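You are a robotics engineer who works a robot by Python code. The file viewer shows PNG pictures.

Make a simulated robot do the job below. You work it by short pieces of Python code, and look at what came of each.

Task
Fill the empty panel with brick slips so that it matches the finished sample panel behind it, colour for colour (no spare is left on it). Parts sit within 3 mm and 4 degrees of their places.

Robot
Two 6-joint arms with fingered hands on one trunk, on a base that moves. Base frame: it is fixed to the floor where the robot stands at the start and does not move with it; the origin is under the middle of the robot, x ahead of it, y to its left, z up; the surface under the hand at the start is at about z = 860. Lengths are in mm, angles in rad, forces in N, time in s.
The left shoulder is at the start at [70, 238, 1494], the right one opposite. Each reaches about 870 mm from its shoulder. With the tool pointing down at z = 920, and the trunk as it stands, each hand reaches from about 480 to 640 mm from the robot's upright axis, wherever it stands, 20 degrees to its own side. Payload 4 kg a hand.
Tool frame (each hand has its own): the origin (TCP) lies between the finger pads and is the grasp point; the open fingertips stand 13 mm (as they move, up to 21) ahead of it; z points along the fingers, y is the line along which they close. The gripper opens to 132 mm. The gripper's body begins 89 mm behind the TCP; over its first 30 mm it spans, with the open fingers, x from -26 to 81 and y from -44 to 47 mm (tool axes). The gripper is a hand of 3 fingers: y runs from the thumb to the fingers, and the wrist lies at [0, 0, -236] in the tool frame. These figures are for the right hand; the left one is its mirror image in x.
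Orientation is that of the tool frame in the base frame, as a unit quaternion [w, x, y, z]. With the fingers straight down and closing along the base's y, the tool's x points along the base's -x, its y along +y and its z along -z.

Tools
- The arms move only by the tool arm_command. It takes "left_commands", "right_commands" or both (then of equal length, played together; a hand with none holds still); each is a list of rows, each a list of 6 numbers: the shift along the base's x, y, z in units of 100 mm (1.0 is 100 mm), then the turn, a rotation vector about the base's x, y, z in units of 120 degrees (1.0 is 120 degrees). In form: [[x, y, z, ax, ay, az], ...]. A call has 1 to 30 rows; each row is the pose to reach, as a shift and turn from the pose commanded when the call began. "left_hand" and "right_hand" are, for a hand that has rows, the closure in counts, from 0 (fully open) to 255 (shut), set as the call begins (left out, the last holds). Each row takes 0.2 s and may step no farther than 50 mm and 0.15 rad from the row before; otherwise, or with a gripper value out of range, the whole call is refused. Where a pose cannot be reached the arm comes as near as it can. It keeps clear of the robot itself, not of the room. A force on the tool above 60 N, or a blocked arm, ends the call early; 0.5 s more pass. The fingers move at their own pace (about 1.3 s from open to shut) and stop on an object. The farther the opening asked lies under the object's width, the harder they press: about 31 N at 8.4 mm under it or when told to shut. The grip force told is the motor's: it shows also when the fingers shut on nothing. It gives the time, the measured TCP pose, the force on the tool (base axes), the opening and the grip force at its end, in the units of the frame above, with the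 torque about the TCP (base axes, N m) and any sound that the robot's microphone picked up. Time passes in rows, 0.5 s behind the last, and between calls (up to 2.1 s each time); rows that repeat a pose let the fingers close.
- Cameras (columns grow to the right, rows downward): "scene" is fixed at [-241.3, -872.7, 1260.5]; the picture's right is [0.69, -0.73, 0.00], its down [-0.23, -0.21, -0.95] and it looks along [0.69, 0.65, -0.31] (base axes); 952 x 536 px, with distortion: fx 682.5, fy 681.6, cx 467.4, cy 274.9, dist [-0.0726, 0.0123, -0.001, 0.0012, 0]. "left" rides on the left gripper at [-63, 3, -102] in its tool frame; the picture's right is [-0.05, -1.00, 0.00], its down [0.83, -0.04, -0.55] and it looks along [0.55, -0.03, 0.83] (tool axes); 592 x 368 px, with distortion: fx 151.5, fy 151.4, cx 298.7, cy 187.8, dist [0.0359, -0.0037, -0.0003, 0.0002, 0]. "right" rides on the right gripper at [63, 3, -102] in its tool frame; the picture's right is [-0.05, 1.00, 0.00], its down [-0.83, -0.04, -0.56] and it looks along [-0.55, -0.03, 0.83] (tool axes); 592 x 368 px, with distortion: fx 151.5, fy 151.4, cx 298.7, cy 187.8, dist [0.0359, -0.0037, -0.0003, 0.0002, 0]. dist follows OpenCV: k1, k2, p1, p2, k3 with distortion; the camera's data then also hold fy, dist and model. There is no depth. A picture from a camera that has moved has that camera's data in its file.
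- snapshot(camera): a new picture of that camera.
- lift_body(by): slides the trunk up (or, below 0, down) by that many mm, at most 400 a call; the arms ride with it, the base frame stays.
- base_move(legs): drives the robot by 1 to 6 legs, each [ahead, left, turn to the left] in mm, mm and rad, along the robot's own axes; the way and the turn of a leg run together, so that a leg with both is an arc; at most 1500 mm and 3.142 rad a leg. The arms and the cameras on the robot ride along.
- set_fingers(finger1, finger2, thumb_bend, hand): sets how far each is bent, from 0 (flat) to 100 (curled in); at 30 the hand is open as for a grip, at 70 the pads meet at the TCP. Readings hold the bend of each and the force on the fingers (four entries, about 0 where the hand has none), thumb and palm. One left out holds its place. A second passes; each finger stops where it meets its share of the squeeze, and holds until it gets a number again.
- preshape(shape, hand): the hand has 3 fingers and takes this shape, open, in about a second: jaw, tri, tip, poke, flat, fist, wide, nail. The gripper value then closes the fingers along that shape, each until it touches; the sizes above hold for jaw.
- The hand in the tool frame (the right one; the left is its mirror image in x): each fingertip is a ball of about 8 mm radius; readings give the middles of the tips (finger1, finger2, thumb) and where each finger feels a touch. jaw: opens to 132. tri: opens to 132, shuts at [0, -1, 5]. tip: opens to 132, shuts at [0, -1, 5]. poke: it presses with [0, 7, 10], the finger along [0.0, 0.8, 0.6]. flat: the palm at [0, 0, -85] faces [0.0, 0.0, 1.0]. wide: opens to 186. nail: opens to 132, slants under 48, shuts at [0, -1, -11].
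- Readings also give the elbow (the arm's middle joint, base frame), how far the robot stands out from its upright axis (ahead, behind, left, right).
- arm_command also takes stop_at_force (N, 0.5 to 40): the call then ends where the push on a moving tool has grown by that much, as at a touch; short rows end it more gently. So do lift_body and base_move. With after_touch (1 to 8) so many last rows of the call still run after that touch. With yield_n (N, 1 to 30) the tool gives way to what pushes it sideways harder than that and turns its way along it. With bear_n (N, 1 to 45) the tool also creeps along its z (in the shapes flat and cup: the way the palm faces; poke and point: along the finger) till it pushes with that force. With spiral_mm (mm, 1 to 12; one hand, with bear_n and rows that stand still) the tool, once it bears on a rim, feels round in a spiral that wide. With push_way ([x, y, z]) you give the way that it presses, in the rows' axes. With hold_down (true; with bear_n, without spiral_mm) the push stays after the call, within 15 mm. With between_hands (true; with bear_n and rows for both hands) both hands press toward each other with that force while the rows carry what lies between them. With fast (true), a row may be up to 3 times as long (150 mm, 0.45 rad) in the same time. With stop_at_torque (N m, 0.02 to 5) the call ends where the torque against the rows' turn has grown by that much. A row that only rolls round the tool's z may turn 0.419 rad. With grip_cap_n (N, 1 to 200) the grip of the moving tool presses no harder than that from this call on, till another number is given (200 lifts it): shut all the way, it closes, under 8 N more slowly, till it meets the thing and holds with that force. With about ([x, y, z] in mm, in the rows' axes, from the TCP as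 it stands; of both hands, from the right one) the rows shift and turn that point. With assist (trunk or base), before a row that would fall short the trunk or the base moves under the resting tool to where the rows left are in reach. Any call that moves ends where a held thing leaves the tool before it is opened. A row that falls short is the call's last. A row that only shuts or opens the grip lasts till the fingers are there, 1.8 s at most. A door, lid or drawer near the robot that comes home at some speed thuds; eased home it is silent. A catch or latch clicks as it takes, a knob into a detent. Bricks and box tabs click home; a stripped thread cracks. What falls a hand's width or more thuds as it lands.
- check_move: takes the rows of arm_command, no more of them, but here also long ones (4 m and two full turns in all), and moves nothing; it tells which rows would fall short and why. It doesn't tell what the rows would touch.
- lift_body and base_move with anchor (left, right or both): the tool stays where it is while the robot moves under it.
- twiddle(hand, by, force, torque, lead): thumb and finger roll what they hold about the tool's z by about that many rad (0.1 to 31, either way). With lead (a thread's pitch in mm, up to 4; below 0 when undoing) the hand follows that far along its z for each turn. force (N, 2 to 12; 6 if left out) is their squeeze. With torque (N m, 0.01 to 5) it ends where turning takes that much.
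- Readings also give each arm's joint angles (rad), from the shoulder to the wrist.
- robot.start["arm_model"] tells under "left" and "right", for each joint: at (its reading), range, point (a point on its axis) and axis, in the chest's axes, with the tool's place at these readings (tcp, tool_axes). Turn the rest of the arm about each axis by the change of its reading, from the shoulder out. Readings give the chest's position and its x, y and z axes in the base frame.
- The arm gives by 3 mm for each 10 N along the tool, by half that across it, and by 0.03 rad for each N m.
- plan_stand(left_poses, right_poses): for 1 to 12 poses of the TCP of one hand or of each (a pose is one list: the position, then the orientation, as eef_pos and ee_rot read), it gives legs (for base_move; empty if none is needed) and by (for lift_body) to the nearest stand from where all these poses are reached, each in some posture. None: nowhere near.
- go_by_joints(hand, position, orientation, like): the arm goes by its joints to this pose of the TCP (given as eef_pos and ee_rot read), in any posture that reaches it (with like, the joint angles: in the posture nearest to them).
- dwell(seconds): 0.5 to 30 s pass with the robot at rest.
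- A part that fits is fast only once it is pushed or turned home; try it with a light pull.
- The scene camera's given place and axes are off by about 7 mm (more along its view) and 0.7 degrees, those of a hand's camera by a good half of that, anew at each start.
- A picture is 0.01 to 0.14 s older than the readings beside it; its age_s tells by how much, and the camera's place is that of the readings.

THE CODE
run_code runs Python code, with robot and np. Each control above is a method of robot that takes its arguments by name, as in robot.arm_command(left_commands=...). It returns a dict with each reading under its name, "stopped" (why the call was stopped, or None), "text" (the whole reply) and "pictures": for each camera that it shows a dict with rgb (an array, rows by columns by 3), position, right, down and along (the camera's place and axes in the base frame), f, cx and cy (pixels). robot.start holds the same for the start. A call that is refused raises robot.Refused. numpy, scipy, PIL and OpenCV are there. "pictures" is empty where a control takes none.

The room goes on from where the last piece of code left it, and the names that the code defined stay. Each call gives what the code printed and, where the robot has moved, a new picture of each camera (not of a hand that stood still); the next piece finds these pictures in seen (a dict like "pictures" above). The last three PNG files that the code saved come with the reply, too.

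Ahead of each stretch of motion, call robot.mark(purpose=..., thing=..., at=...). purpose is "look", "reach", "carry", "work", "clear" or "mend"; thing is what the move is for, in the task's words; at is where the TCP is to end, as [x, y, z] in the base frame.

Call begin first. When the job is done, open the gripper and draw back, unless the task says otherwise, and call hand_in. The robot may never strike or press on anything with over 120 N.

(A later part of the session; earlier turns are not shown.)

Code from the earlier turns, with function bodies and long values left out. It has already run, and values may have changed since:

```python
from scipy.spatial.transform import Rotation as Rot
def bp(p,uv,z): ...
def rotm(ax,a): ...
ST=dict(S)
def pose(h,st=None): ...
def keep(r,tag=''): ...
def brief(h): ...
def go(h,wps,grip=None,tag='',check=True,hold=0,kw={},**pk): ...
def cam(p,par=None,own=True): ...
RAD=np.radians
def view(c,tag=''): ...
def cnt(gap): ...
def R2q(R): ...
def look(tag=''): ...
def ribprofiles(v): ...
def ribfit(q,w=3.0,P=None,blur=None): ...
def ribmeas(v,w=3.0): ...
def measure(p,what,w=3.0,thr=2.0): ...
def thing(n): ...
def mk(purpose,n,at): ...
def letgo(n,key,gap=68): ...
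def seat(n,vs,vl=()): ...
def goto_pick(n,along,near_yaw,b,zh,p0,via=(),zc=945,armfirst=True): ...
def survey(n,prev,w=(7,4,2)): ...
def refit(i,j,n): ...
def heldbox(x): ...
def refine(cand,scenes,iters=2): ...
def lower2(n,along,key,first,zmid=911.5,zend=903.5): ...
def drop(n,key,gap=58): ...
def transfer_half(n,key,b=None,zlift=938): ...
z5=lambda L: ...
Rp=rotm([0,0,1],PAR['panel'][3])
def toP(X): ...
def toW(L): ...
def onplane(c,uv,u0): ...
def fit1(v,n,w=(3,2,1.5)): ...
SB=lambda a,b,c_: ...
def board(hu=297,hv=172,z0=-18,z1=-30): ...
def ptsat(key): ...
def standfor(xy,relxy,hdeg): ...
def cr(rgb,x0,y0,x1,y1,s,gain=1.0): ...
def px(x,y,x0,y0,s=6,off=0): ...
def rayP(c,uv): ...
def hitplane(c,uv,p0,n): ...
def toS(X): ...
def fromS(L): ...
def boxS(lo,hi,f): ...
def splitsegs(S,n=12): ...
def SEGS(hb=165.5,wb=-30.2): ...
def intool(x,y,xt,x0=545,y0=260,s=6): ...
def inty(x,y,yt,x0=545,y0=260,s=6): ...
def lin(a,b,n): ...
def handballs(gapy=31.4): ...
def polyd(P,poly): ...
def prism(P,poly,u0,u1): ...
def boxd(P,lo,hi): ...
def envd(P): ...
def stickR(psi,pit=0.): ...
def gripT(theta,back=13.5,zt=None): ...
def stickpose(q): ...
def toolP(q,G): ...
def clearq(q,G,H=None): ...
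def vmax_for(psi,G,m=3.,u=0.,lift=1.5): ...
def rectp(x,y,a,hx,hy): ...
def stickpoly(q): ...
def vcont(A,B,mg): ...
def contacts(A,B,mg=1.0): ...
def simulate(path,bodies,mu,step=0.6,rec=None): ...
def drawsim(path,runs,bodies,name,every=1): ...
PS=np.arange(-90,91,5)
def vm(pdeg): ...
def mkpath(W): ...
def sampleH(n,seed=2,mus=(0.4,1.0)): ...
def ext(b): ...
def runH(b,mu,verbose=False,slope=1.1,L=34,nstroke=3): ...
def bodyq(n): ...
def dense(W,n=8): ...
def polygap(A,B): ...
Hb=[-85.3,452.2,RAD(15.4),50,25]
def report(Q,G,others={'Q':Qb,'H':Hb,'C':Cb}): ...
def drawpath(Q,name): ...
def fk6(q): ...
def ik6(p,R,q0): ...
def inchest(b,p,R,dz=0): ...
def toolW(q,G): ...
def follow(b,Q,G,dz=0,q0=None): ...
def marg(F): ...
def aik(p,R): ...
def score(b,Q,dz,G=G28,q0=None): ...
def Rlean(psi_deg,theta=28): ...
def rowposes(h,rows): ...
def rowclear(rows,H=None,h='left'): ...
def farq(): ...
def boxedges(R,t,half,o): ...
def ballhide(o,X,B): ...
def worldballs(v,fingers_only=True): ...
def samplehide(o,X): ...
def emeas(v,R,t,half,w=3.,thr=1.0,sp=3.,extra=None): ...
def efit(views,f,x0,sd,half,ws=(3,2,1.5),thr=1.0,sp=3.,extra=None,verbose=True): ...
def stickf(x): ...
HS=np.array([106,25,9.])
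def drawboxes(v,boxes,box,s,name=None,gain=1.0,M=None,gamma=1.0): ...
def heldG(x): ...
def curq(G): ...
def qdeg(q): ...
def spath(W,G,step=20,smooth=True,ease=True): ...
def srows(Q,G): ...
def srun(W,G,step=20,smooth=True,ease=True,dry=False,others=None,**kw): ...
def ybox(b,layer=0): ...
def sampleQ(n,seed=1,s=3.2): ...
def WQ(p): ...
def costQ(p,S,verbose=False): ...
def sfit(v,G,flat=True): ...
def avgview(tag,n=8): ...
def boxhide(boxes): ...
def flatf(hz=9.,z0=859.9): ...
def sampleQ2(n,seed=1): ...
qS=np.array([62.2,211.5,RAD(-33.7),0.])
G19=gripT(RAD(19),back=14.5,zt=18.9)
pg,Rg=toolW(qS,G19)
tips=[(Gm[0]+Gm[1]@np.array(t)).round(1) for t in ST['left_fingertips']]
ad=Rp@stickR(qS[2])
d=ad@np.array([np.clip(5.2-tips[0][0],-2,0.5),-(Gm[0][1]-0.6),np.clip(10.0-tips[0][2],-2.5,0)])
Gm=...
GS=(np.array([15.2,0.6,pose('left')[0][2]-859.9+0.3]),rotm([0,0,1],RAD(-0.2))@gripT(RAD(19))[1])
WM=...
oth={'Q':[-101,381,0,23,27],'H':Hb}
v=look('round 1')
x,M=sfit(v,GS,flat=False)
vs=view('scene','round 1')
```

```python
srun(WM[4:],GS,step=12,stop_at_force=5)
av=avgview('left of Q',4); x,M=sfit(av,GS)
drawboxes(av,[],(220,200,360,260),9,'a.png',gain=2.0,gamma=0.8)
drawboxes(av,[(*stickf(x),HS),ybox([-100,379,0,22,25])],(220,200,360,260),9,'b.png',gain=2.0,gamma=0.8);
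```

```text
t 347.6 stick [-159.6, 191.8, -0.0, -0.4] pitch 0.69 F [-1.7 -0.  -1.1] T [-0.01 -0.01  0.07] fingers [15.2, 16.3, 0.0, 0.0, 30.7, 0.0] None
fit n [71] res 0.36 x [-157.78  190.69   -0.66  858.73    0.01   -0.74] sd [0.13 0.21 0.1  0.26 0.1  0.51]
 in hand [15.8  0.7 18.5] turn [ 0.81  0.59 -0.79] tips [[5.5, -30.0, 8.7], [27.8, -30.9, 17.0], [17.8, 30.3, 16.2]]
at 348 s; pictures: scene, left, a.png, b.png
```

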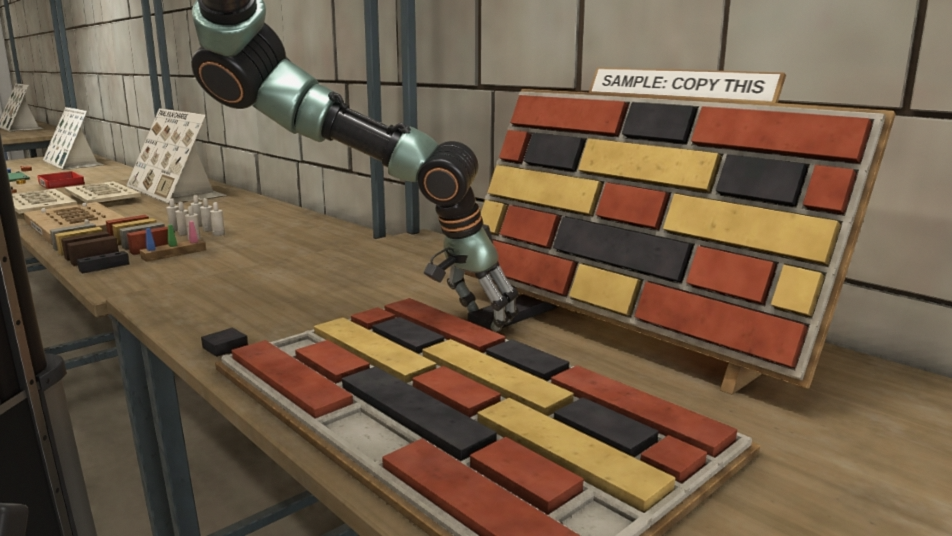

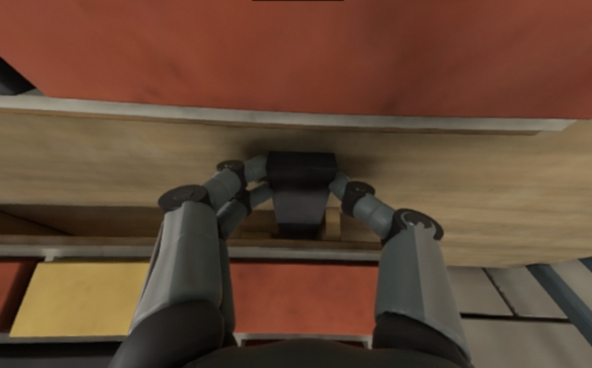

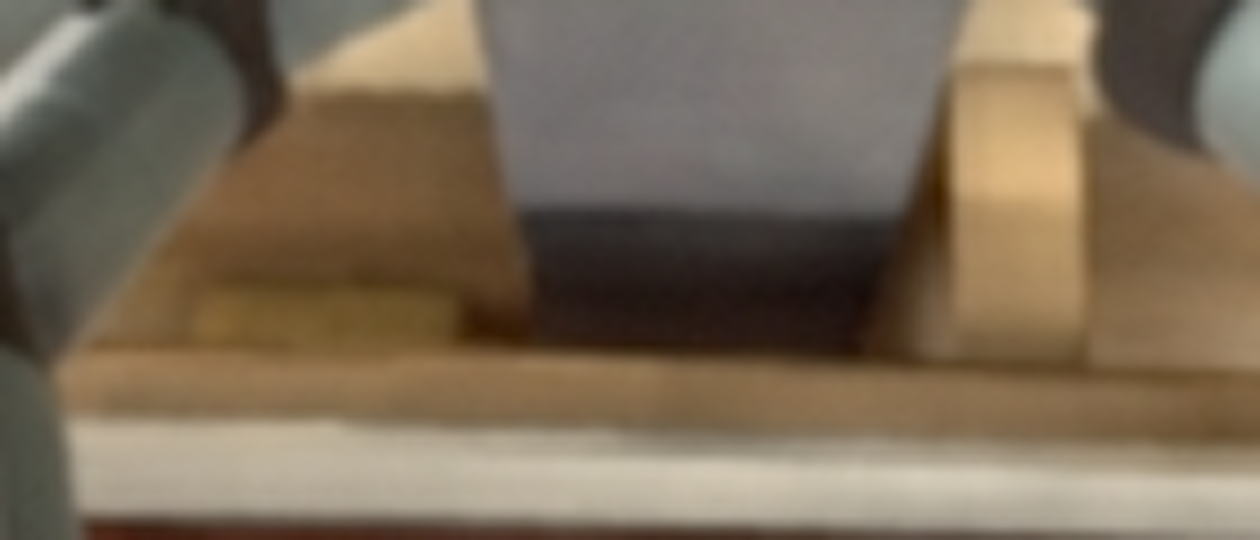

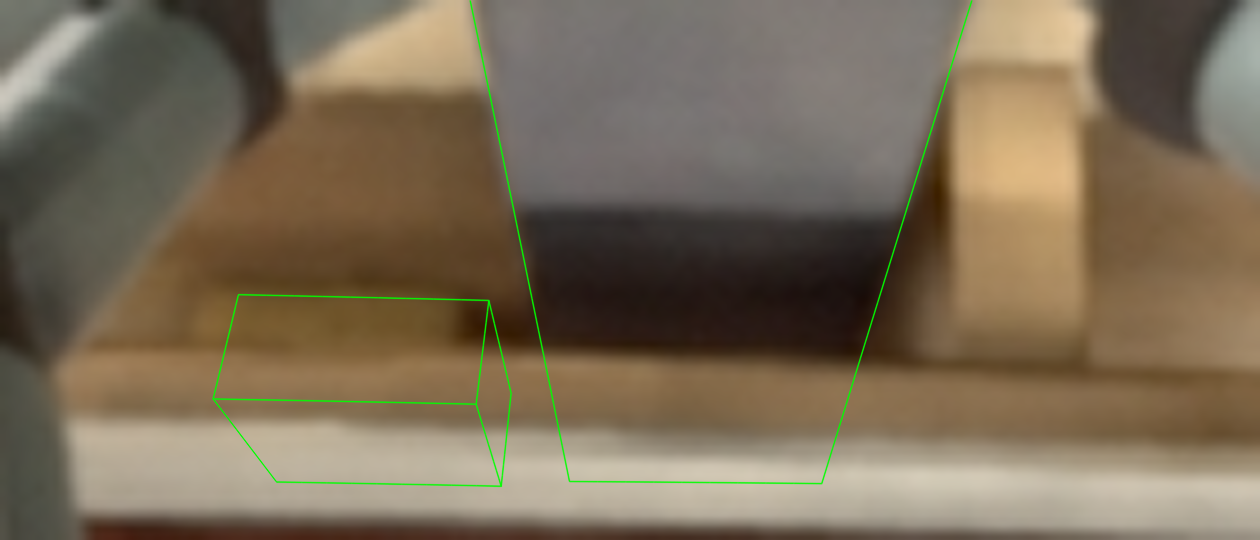

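```python
GS=(np.array([15.6,0.7,18.2]),GS[1])
WS=[(-149,194,2.5,0.8),(-138,196,11,0.8),(-131,202,18,0.8),(-131,211,24,0.8),(-125,217,29,0.8),(-117,214,36,0.8)]
robot.mark(purpose='work',thing='yellow quarter slips',at=[int(a) for a in toolW(np.array([-117,214,RAD(36),0.5]),GS)[0]])
srun(WS,GS,step=9,dry=True)
srun(WS,GS,step=9,stop_at_force=6)
av=avgview('q sweep 2',4); x,M=sfit(av,GS); vs=view('scene','q sweep 2')
Qg=[30,338,RAD(-35),22,25]
drawboxes(av,[(*stickf(x),HS),ybox(Qg)],(200,180,360,270),8,'a.png',gain=1.8,gamma=0.8)
drawboxes(vs,[(*stickf(x),HS),ybox(Qg)],(520,280,720,400),6,'b.png',gain=1.5,gamma=0.7);
```

```text
16 every row is in reach
   h_sample (5.4, [-119.0, 215.0, 35.0, 1.0])
   h_foot (37.7, [-128.0, 216.0, 27.0, 1.0])
   h_panel (14.8, [-135.0, 197.0, 13.0, 1.0])
   s_sample (16.6, [-119.0, 216.0, 34.0, 1.0])
   s_foot (10.0, [-158.0, 191.0, 0.0, -1.0])
   s_panel (24.7, [-158.0, 191.0, 0.0, -1.0])
t 351.3 stick [-117.7, 217.0, 35.9, 0.3] pitch 0.03 F [-0.6 -0.  -3.1] T [0.02 0.02 0.22] fingers [14.2, 14.8, 0.0, 0.0, 29.8, 0.0] None
fit n [80] res 0.33 x [-117.64  216.32   35.11  859.49   -0.9    -0.06] sd [0.17 0.24 0.15 0.23 0.25 0.35]
 in hand [15.  -0.1 20.2] turn [ 0.13  0.79 -0.77] tips [[4.6, -29.9, 11.2], [27.1, -31.0, 18.4], [16.9, 29.8, 15.8]]
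at 351 s; pictures: scene, left, a.png, b.png
```

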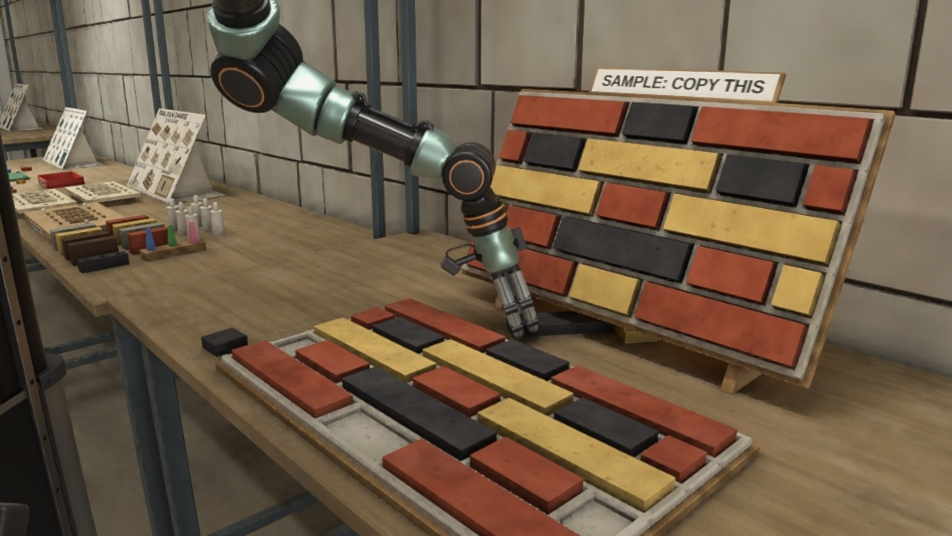

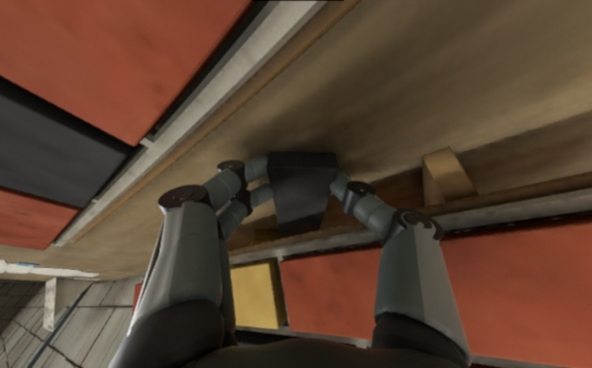

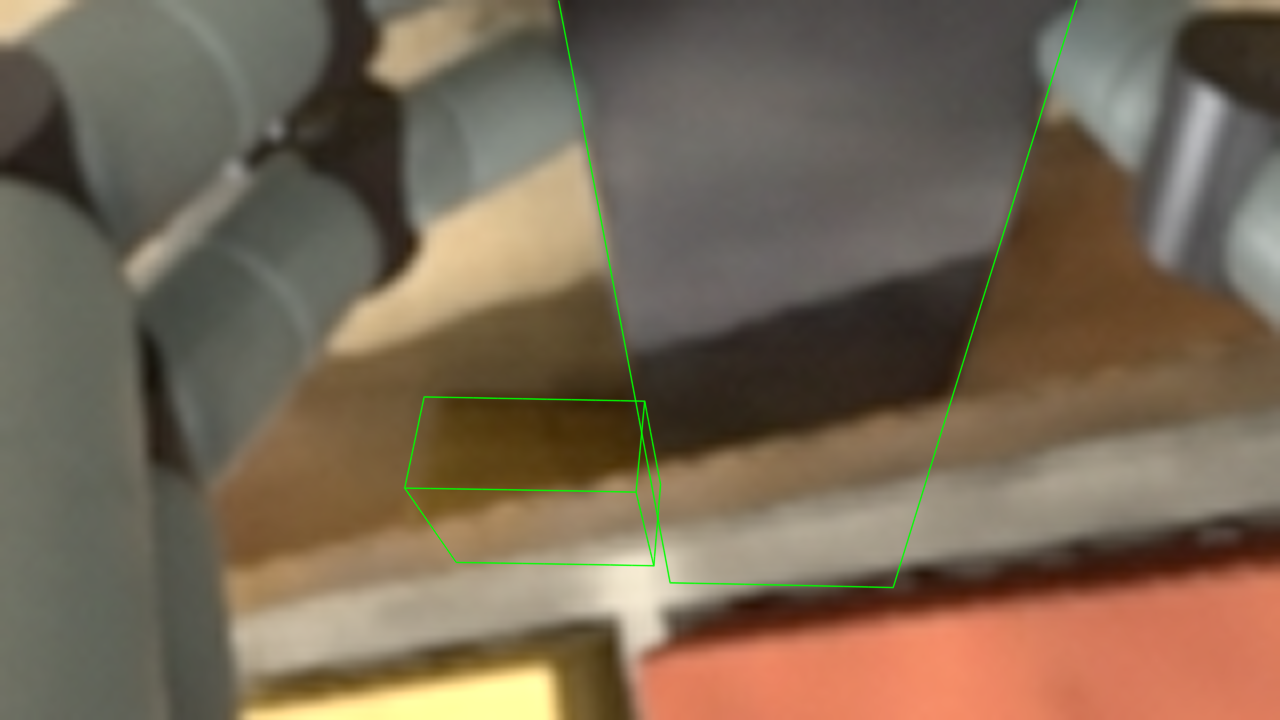

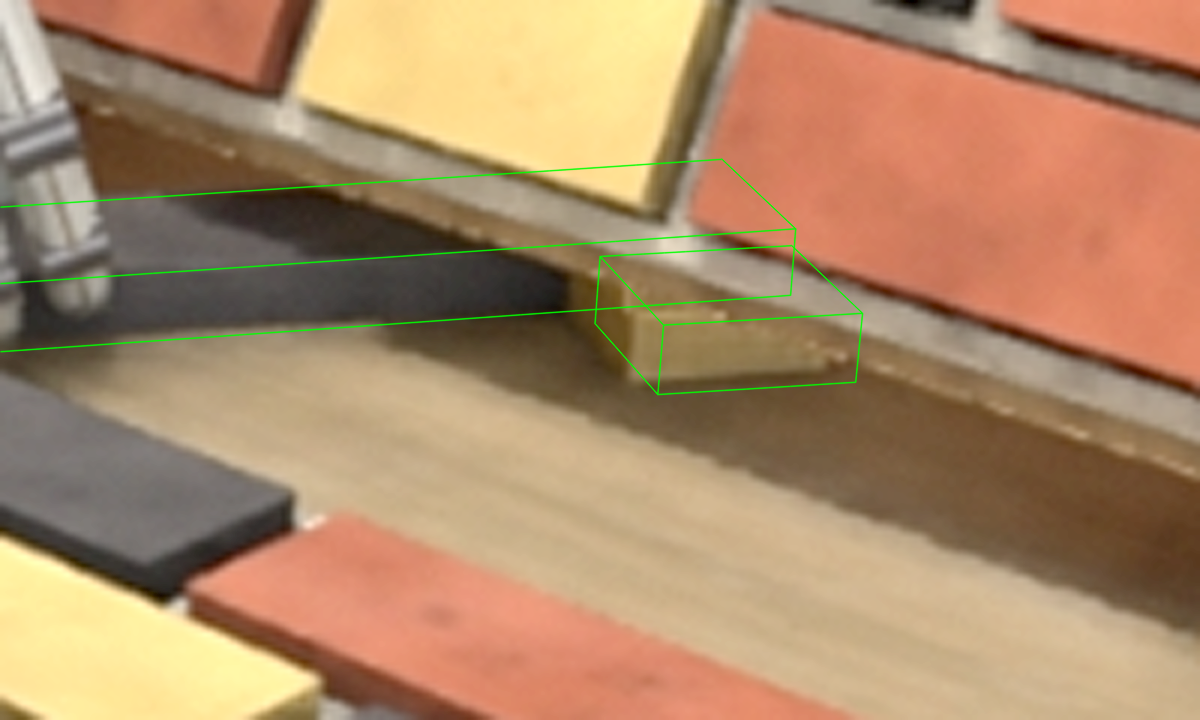

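```python
WS=[(-113,212,42,0.6),(-110,208,49,0.6)]
srun(WS,GS,step=6,stop_at_force=4)
av=avgview('q sweep 3',3); x,M=sfit(av,GS); vs=view('scene','q sweep 3')
drawboxes(av,[],(200,180,360,270),8,'a.png',gain=1.8,gamma=0.8)
drawboxes(vs,[],(560,290,720,390),8,'b.png',gain=1.4,gamma=0.7);
```

```text
t 353.6 stick [-111.2, 208.5, 48.8, 1.9] pitch 0.37 F [-0.9  0.8 -1.1] T [0.04 0.02 0.27] fingers [14.1, 14.6, 0.0, 0.0, 30.1, 0.0] None
fit n [87] res 0.35 x [-110.17  208.82   47.74  858.74   -0.87   -0.25] sd [0.24 0.31 0.12 0.35 0.26 0.41]
 in hand [15.2 -0.2 20.1] turn [ 0.16  1.2  -1.23] tips [[4.5, -29.9, 11.1], [27.0, -31.2, 18.1], [17.3, 29.7, 15.6]]
at 354 s; pictures: scene, left, a.png, b.png
```

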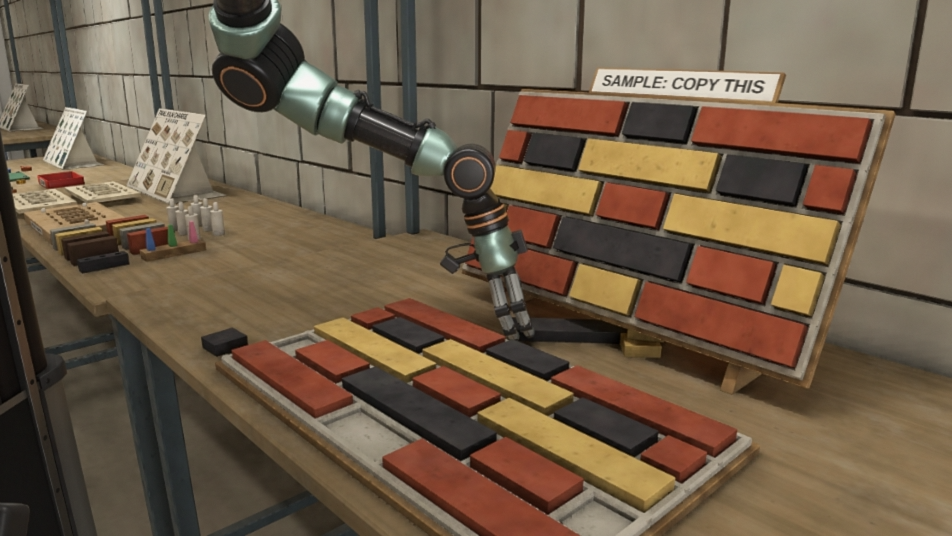

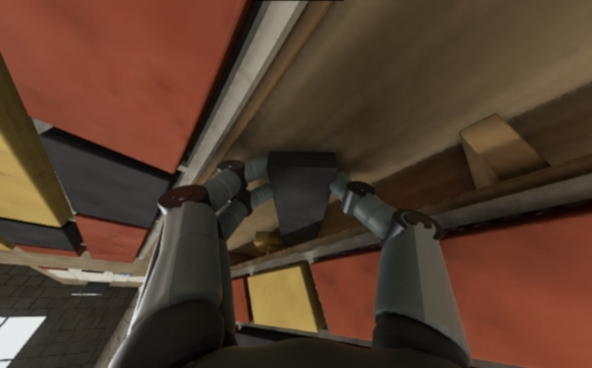

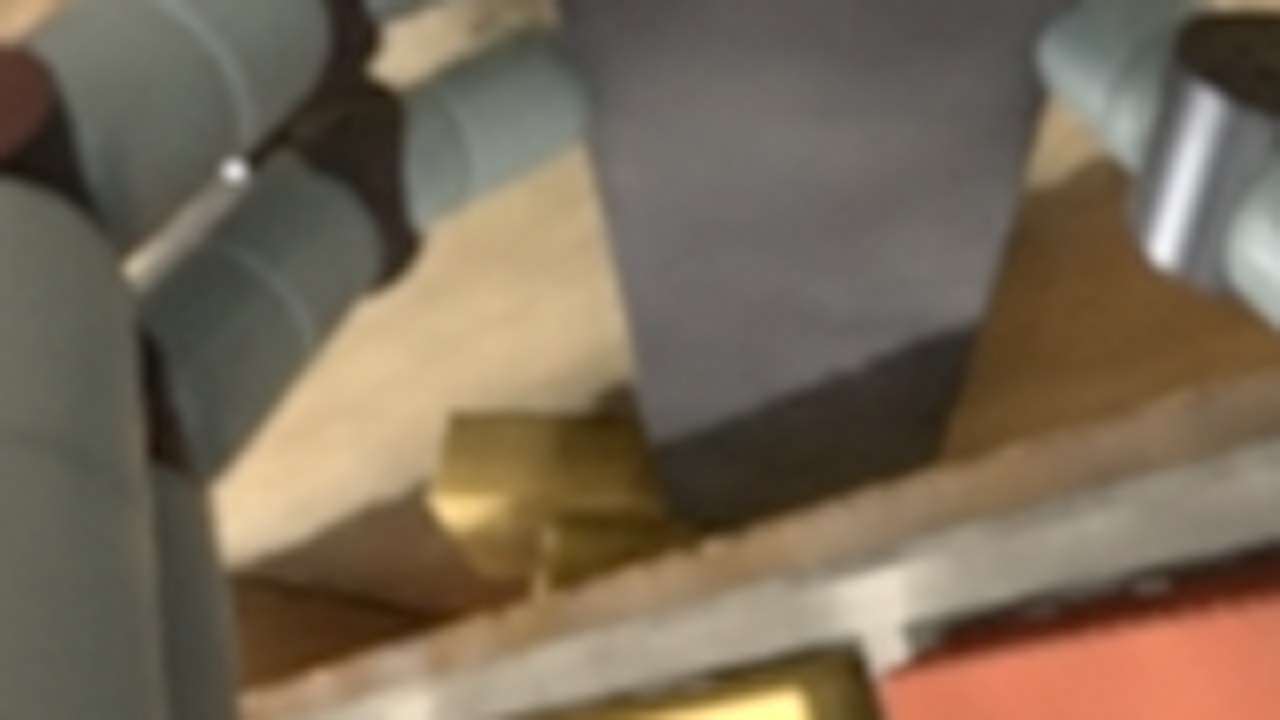

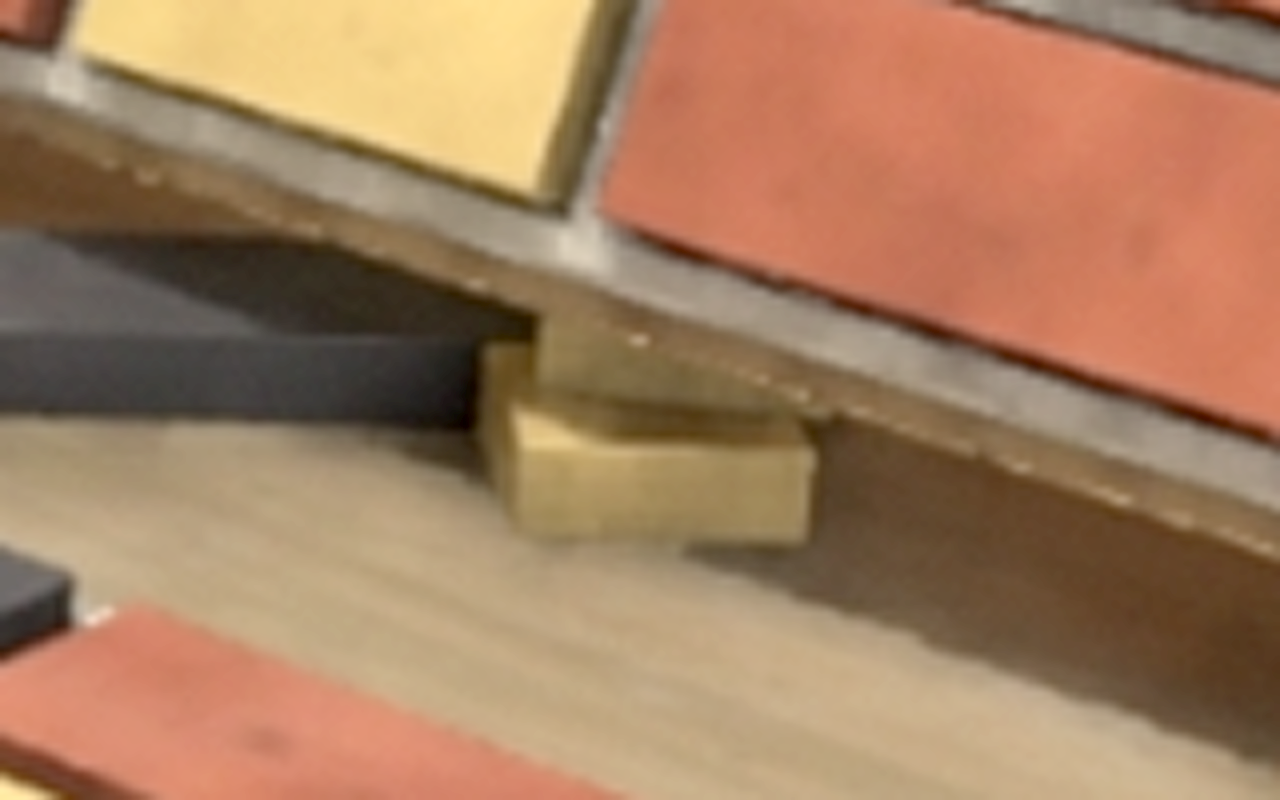

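```python
WS=[(-110,204.5,56,1.0),(-110,201,63,7),(-110,198,69,13),(-110,196,73,17)]
srun(WS,GS,step=7,dry=True)
srun(WS[:2],GS,step=7,stop_at_force=4)
av=avgview('q sweep 4',3); x,M=sfit(av,GS,flat=False); vs=view('scene','q sweep 4')
drawboxes(av,[],(200,180,360,270),8,'a.png',gain=1.8,gamma=0.8)
drawboxes(vs,[],(560,290,720,390),8,'b.png',gain=1.4,gamma=0.7);
```

```text
13 every row is in reach
   h_sample (1.9, [-110.0, 202.0, 61.0, 5.0])
   h_panel (-2.5, [-110.0, 203.0, 58.0, 2.0])
   s_sample (14.4, [-110.0, 200.0, 66.0, 10.0])
   s_panel (7.8, [-110.0, 196.0, 72.0, 16.0])
t 355.9 stick [-109.8, 203.7, 63.0, 6.7] pitch 1.87 F [-1.5  0.7 -1. ] T [0.08 0.01 0.32] fingers [14.4, 14.5, 0.0, 0.0, 30.4, 0.0] None
fit n [102] res 0.3 x [-108.74  201.39   61.2   864.7     0.73   -1.06] sd [0.26 0.25 0.09 0.36 0.17 0.48]
 in hand [14.9 -0.3 20.3] turn [ 0.86  1.03 -1.73] tips [[3.9, -29.9, 10.9], [26.4, -31.4, 18.0], [17.8, 30.9, 16.7]]
at 356 s; pictures: scene, left, a.png, b.png
```

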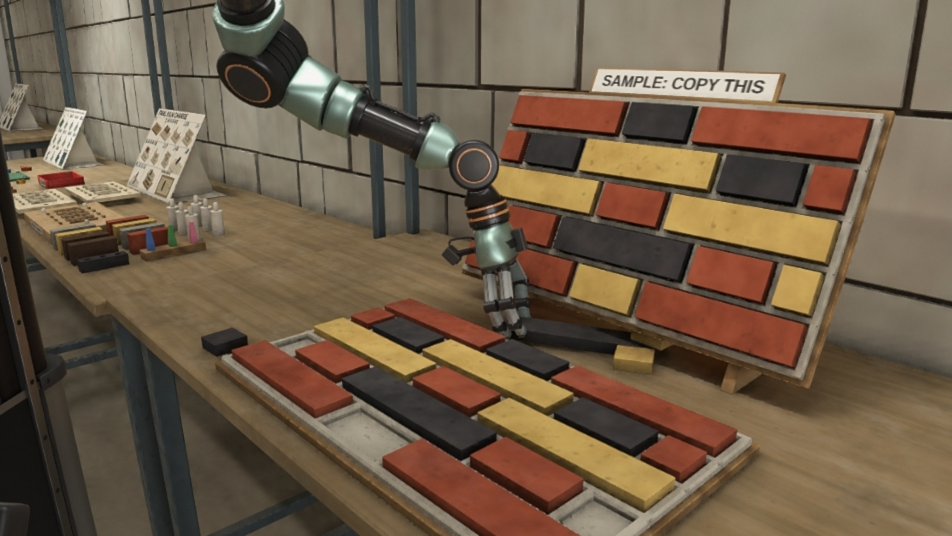

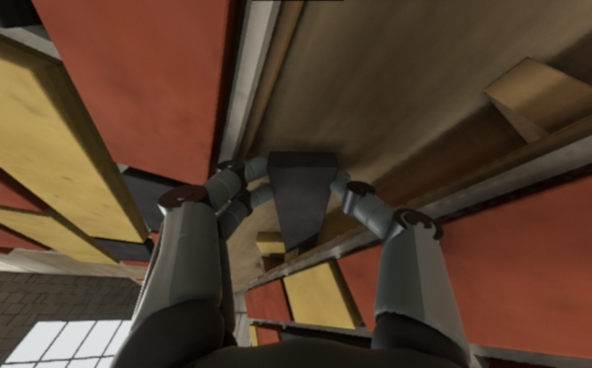

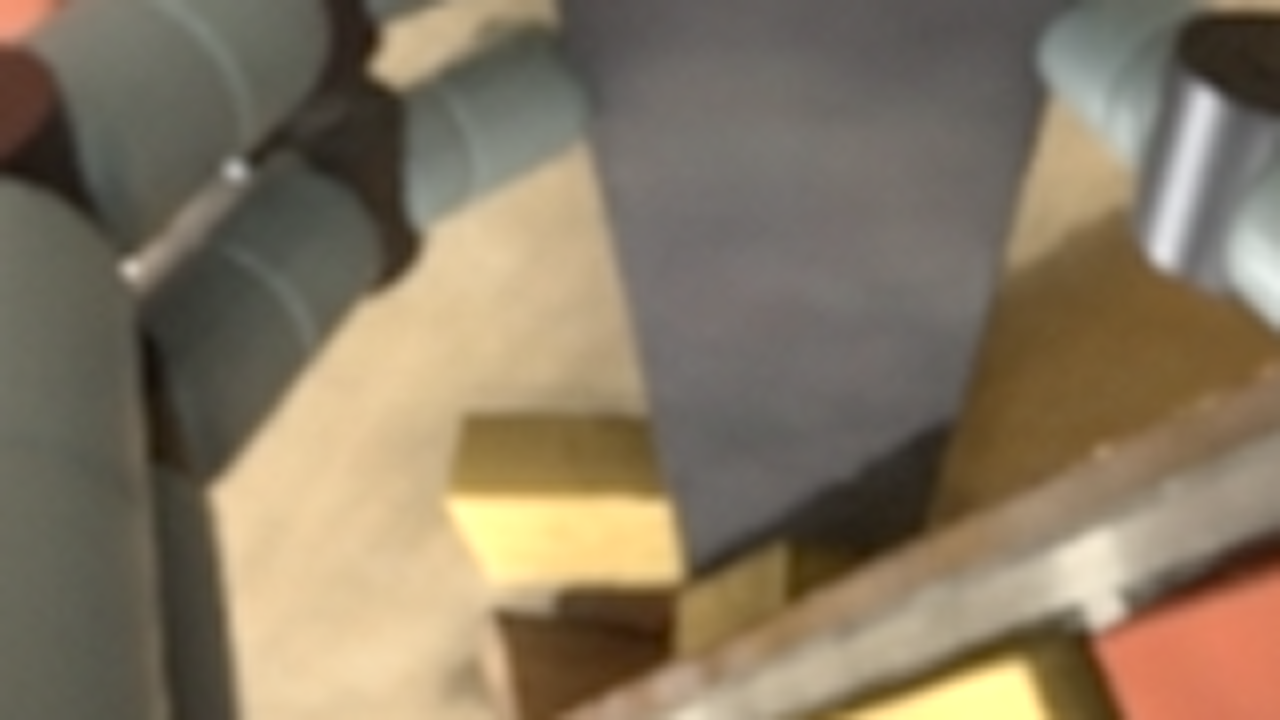

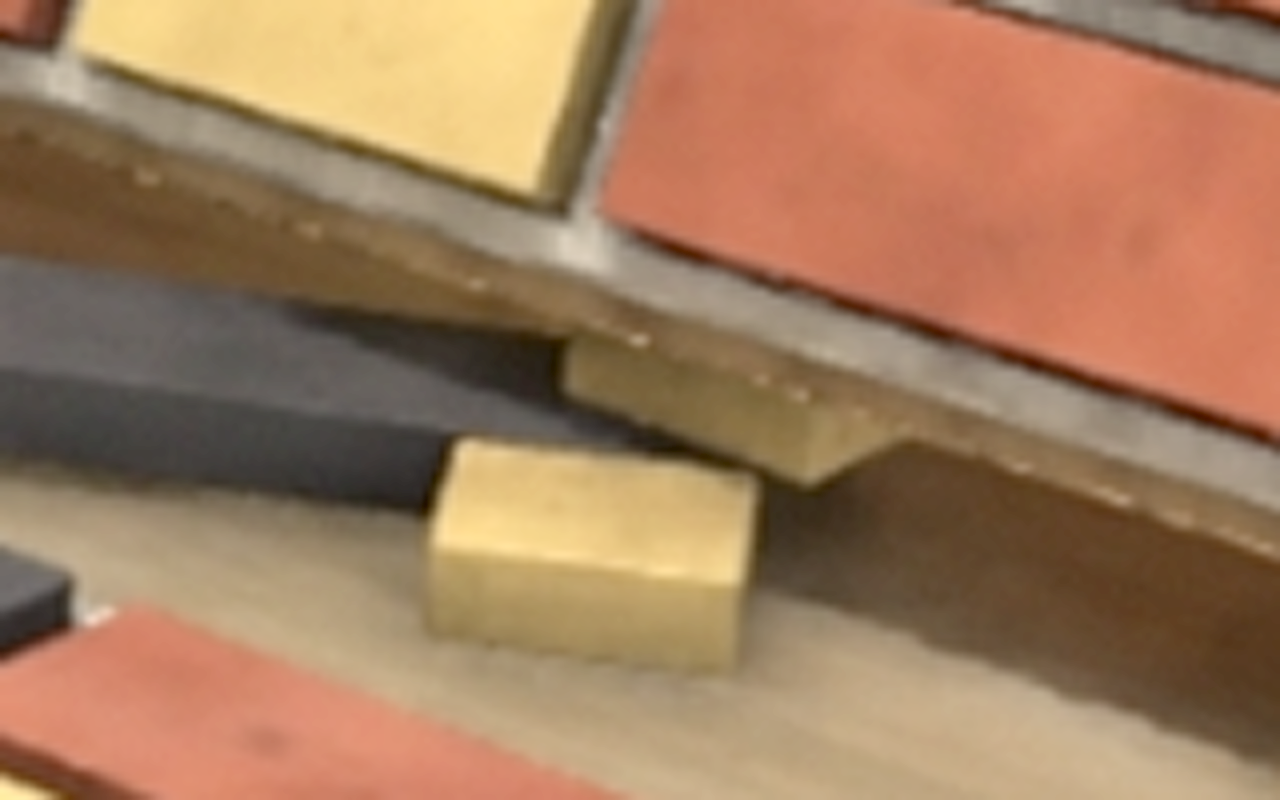

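```python
GS=(np.array([15.2,0.0,19.2]),rotm([0,0,1],RAD(-1.2))@gripT(RAD(18.5))[1]); print(qdeg(curq(GS)[0]))
WS=[(-109,199,64,13),(-109,196,69,19),(-109,194,73.5,23)]
srun(WS,GS,step=6,dry=True)
```

```text
[-109.2, 201.3, 61.9, 6.0]
9 every row is in reach
   h_sample (2.4, [-109.0, 201.0, 62.0, 6.0])
   h_panel (-0.0, [-109.0, 201.0, 62.0, 6.0])
   s_sample (12.9, [-109.0, 199.0, 64.0, 14.0])
   s_panel (9.4, [-109.0, 197.0, 68.0, 18.0])
at 356 s; pictures: scene
```

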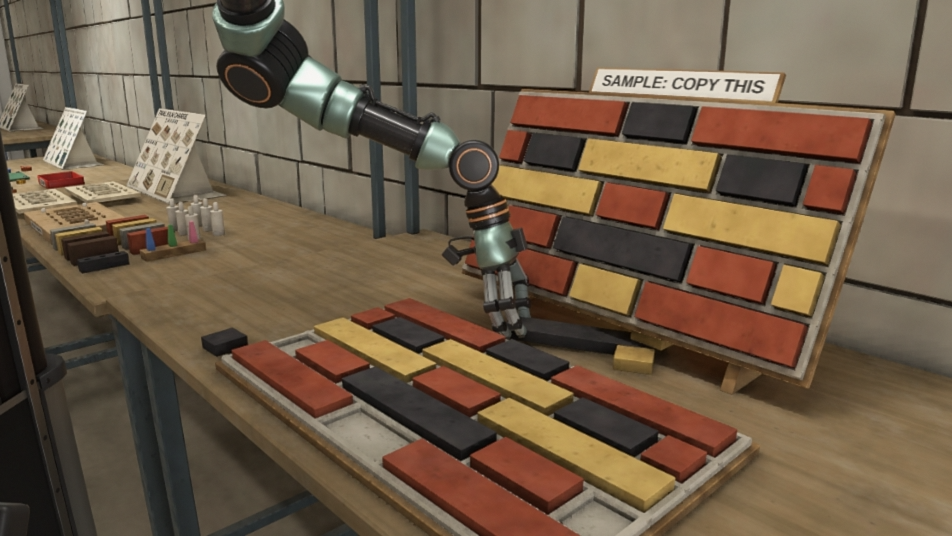

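```python
WS=[(-109,199,64,13),(-109,196,68,19),(-109,194.5,71.5,23)]
srun(WS,GS,step=6,stop_at_force=4)
av=avgview('q sweep 5',3); x,M=sfit(av,GS,flat=False); vs=view('scene','q sweep 5')
drawboxes(av,[],(200,180,360,290),8,'a.png',gain=1.5,gamma=0.8)
drawboxes(vs,[],(560,290,720,390),8,'b.png',gain=1.4,gamma=0.7);
```

```text
t 358.1 stick [-109.3, 195.0, 71.8, 23.4] pitch 6.25 F [ 0.3  1.1 -2.7] T [0.01 0.   0.19] fingers [14.3, 14.5, 0.0, 0.1, 29.6, 0.0] None
fit n [112] res 0.34 x [-108.25  194.07   71.11  881.62    6.04   -0.37] sd [0.24 0.21 0.08 0.35 0.12 0.49]
 in hand [15.  -0.3 20.2] turn [ 0.36  0.2  -0.56] tips [[4.2, -29.9, 11.0], [26.6, -31.3, 18.2], [17.8, 31.0, 16.3]]
at 358 s; pictures: scene, left, a.png, b.png
```

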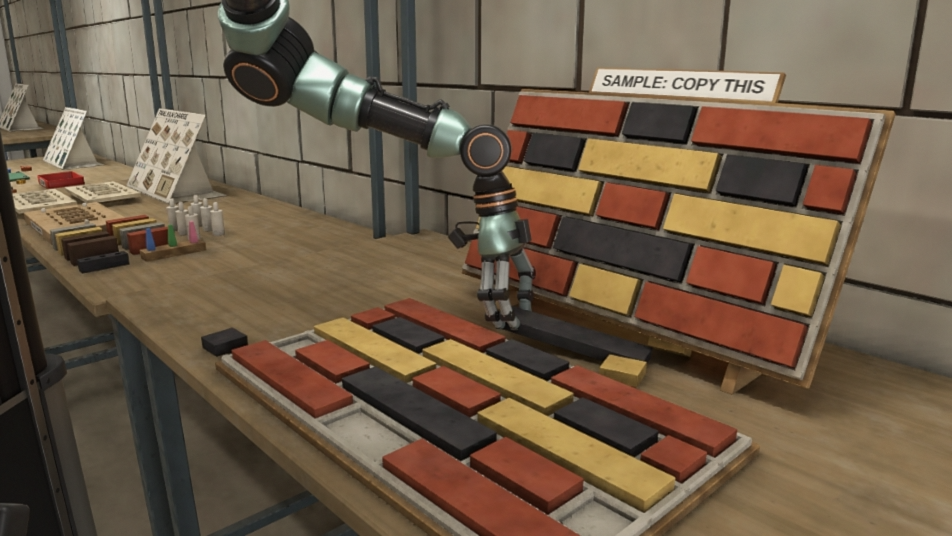

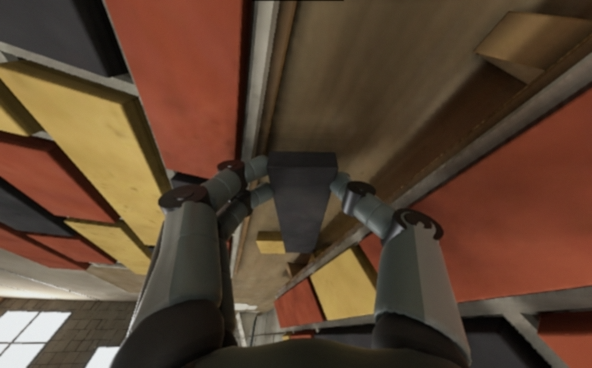

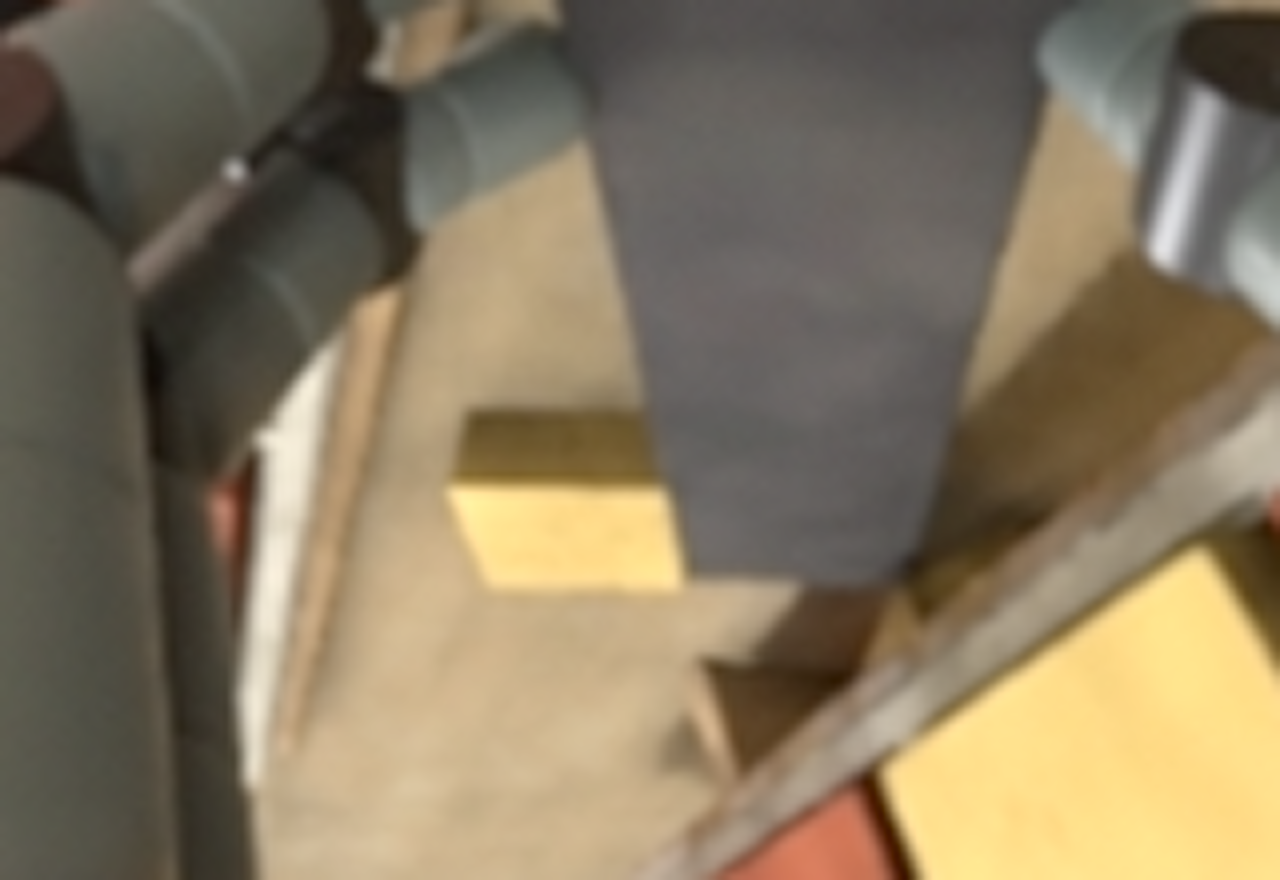

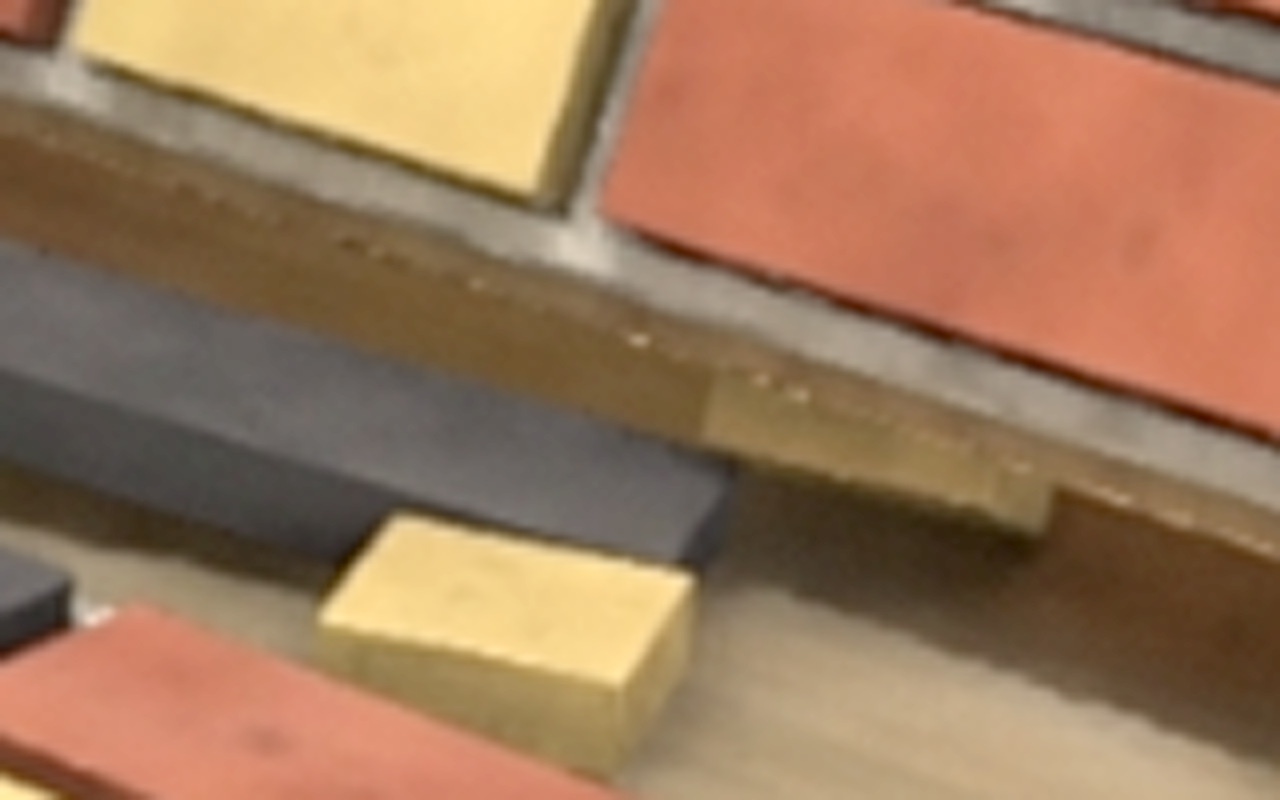

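```python
cs=cam(vs); cl=cam(av)
for nm,xy in [('FL bottom',(703,440)),('FR bottom',(1040,537)),('FR other',(1052,490))]:
    print(nm,[toP(np.ravel(bp(cs,px(*xy,560,290,8),z))).round(0).tolist() for z in (860,870,878)])
for nm,xy in [('a',(897,585)),('b',(865,660)),('c',(1030,520)),('d',(920,628))]:
    print(nm,[toP(np.ravel(bp(cl,px(*xy,200,180,8),z))).round(0).tolist() for z in (860,870,878)])
print(np.array(stickpoly([x[0],x[1],RAD(x[2])])).round(0))
xq1,M=efit([av,vs],flatf(),[83,210,19],[5,5,5],np.array([25,22,9.]),ws=(4,2.5,1.5),sp=2,extra=boxhide([(*stickf(x),HS),(Rp,toW(np.array([0,0,875.])),np.array([275,149,15.]))]))
drawboxes(vs,[(*flatf()(xq1),np.array([25,22,9.])),(*stickf(x),HS)],(590,320,720,400),10,'a.png',gain=1.6,gamma=0.7,M=M[1])
drawboxes(av,[],(280,230,350,280),16,'b.png',gain=2.2,gamma=0.8);
```

```text
FL bottom [[51.0, 326.0, 860.0], [63.0, 306.0, 870.0], [72.0, 290.0, 878.0]]
FR bottom [[114.0, 333.0, 860.0], [125.0, 313.0, 870.0], [133.0, 296.0, 878.0]]
FR other [[105.0, 352.0, 860.0], [116.0, 331.0, 870.0], [125.0, 315.0, 878.0]]
a [[126.0, 303.0, 860.0], [102.0, 292.0, 870.0], [83.0, 284.0, 878.0]]
b [[180.0, 316.0, 860.0], [152.0, 304.0, 870.0], [130.0, 295.0, 878.0]]
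c [[78.0, 317.0, 860.0], [58.0, 305.0, 870.0], [42.0, 296.0, 878.0]]
d [[151.0, 321.0, 860.0], [125.0, 309.0, 870.0], [105.0, 299.0, 878.0]]
[[-100.  170.]
 [ 100.  239.]
 [  84.  286.]
 [-116.  218.]]
fit n [47, 50] res 0.31 x [ 85.95 212.35  20.14] sd [0.14 0.2  0.41]
at 358 s; pictures: a.png, b.png
```

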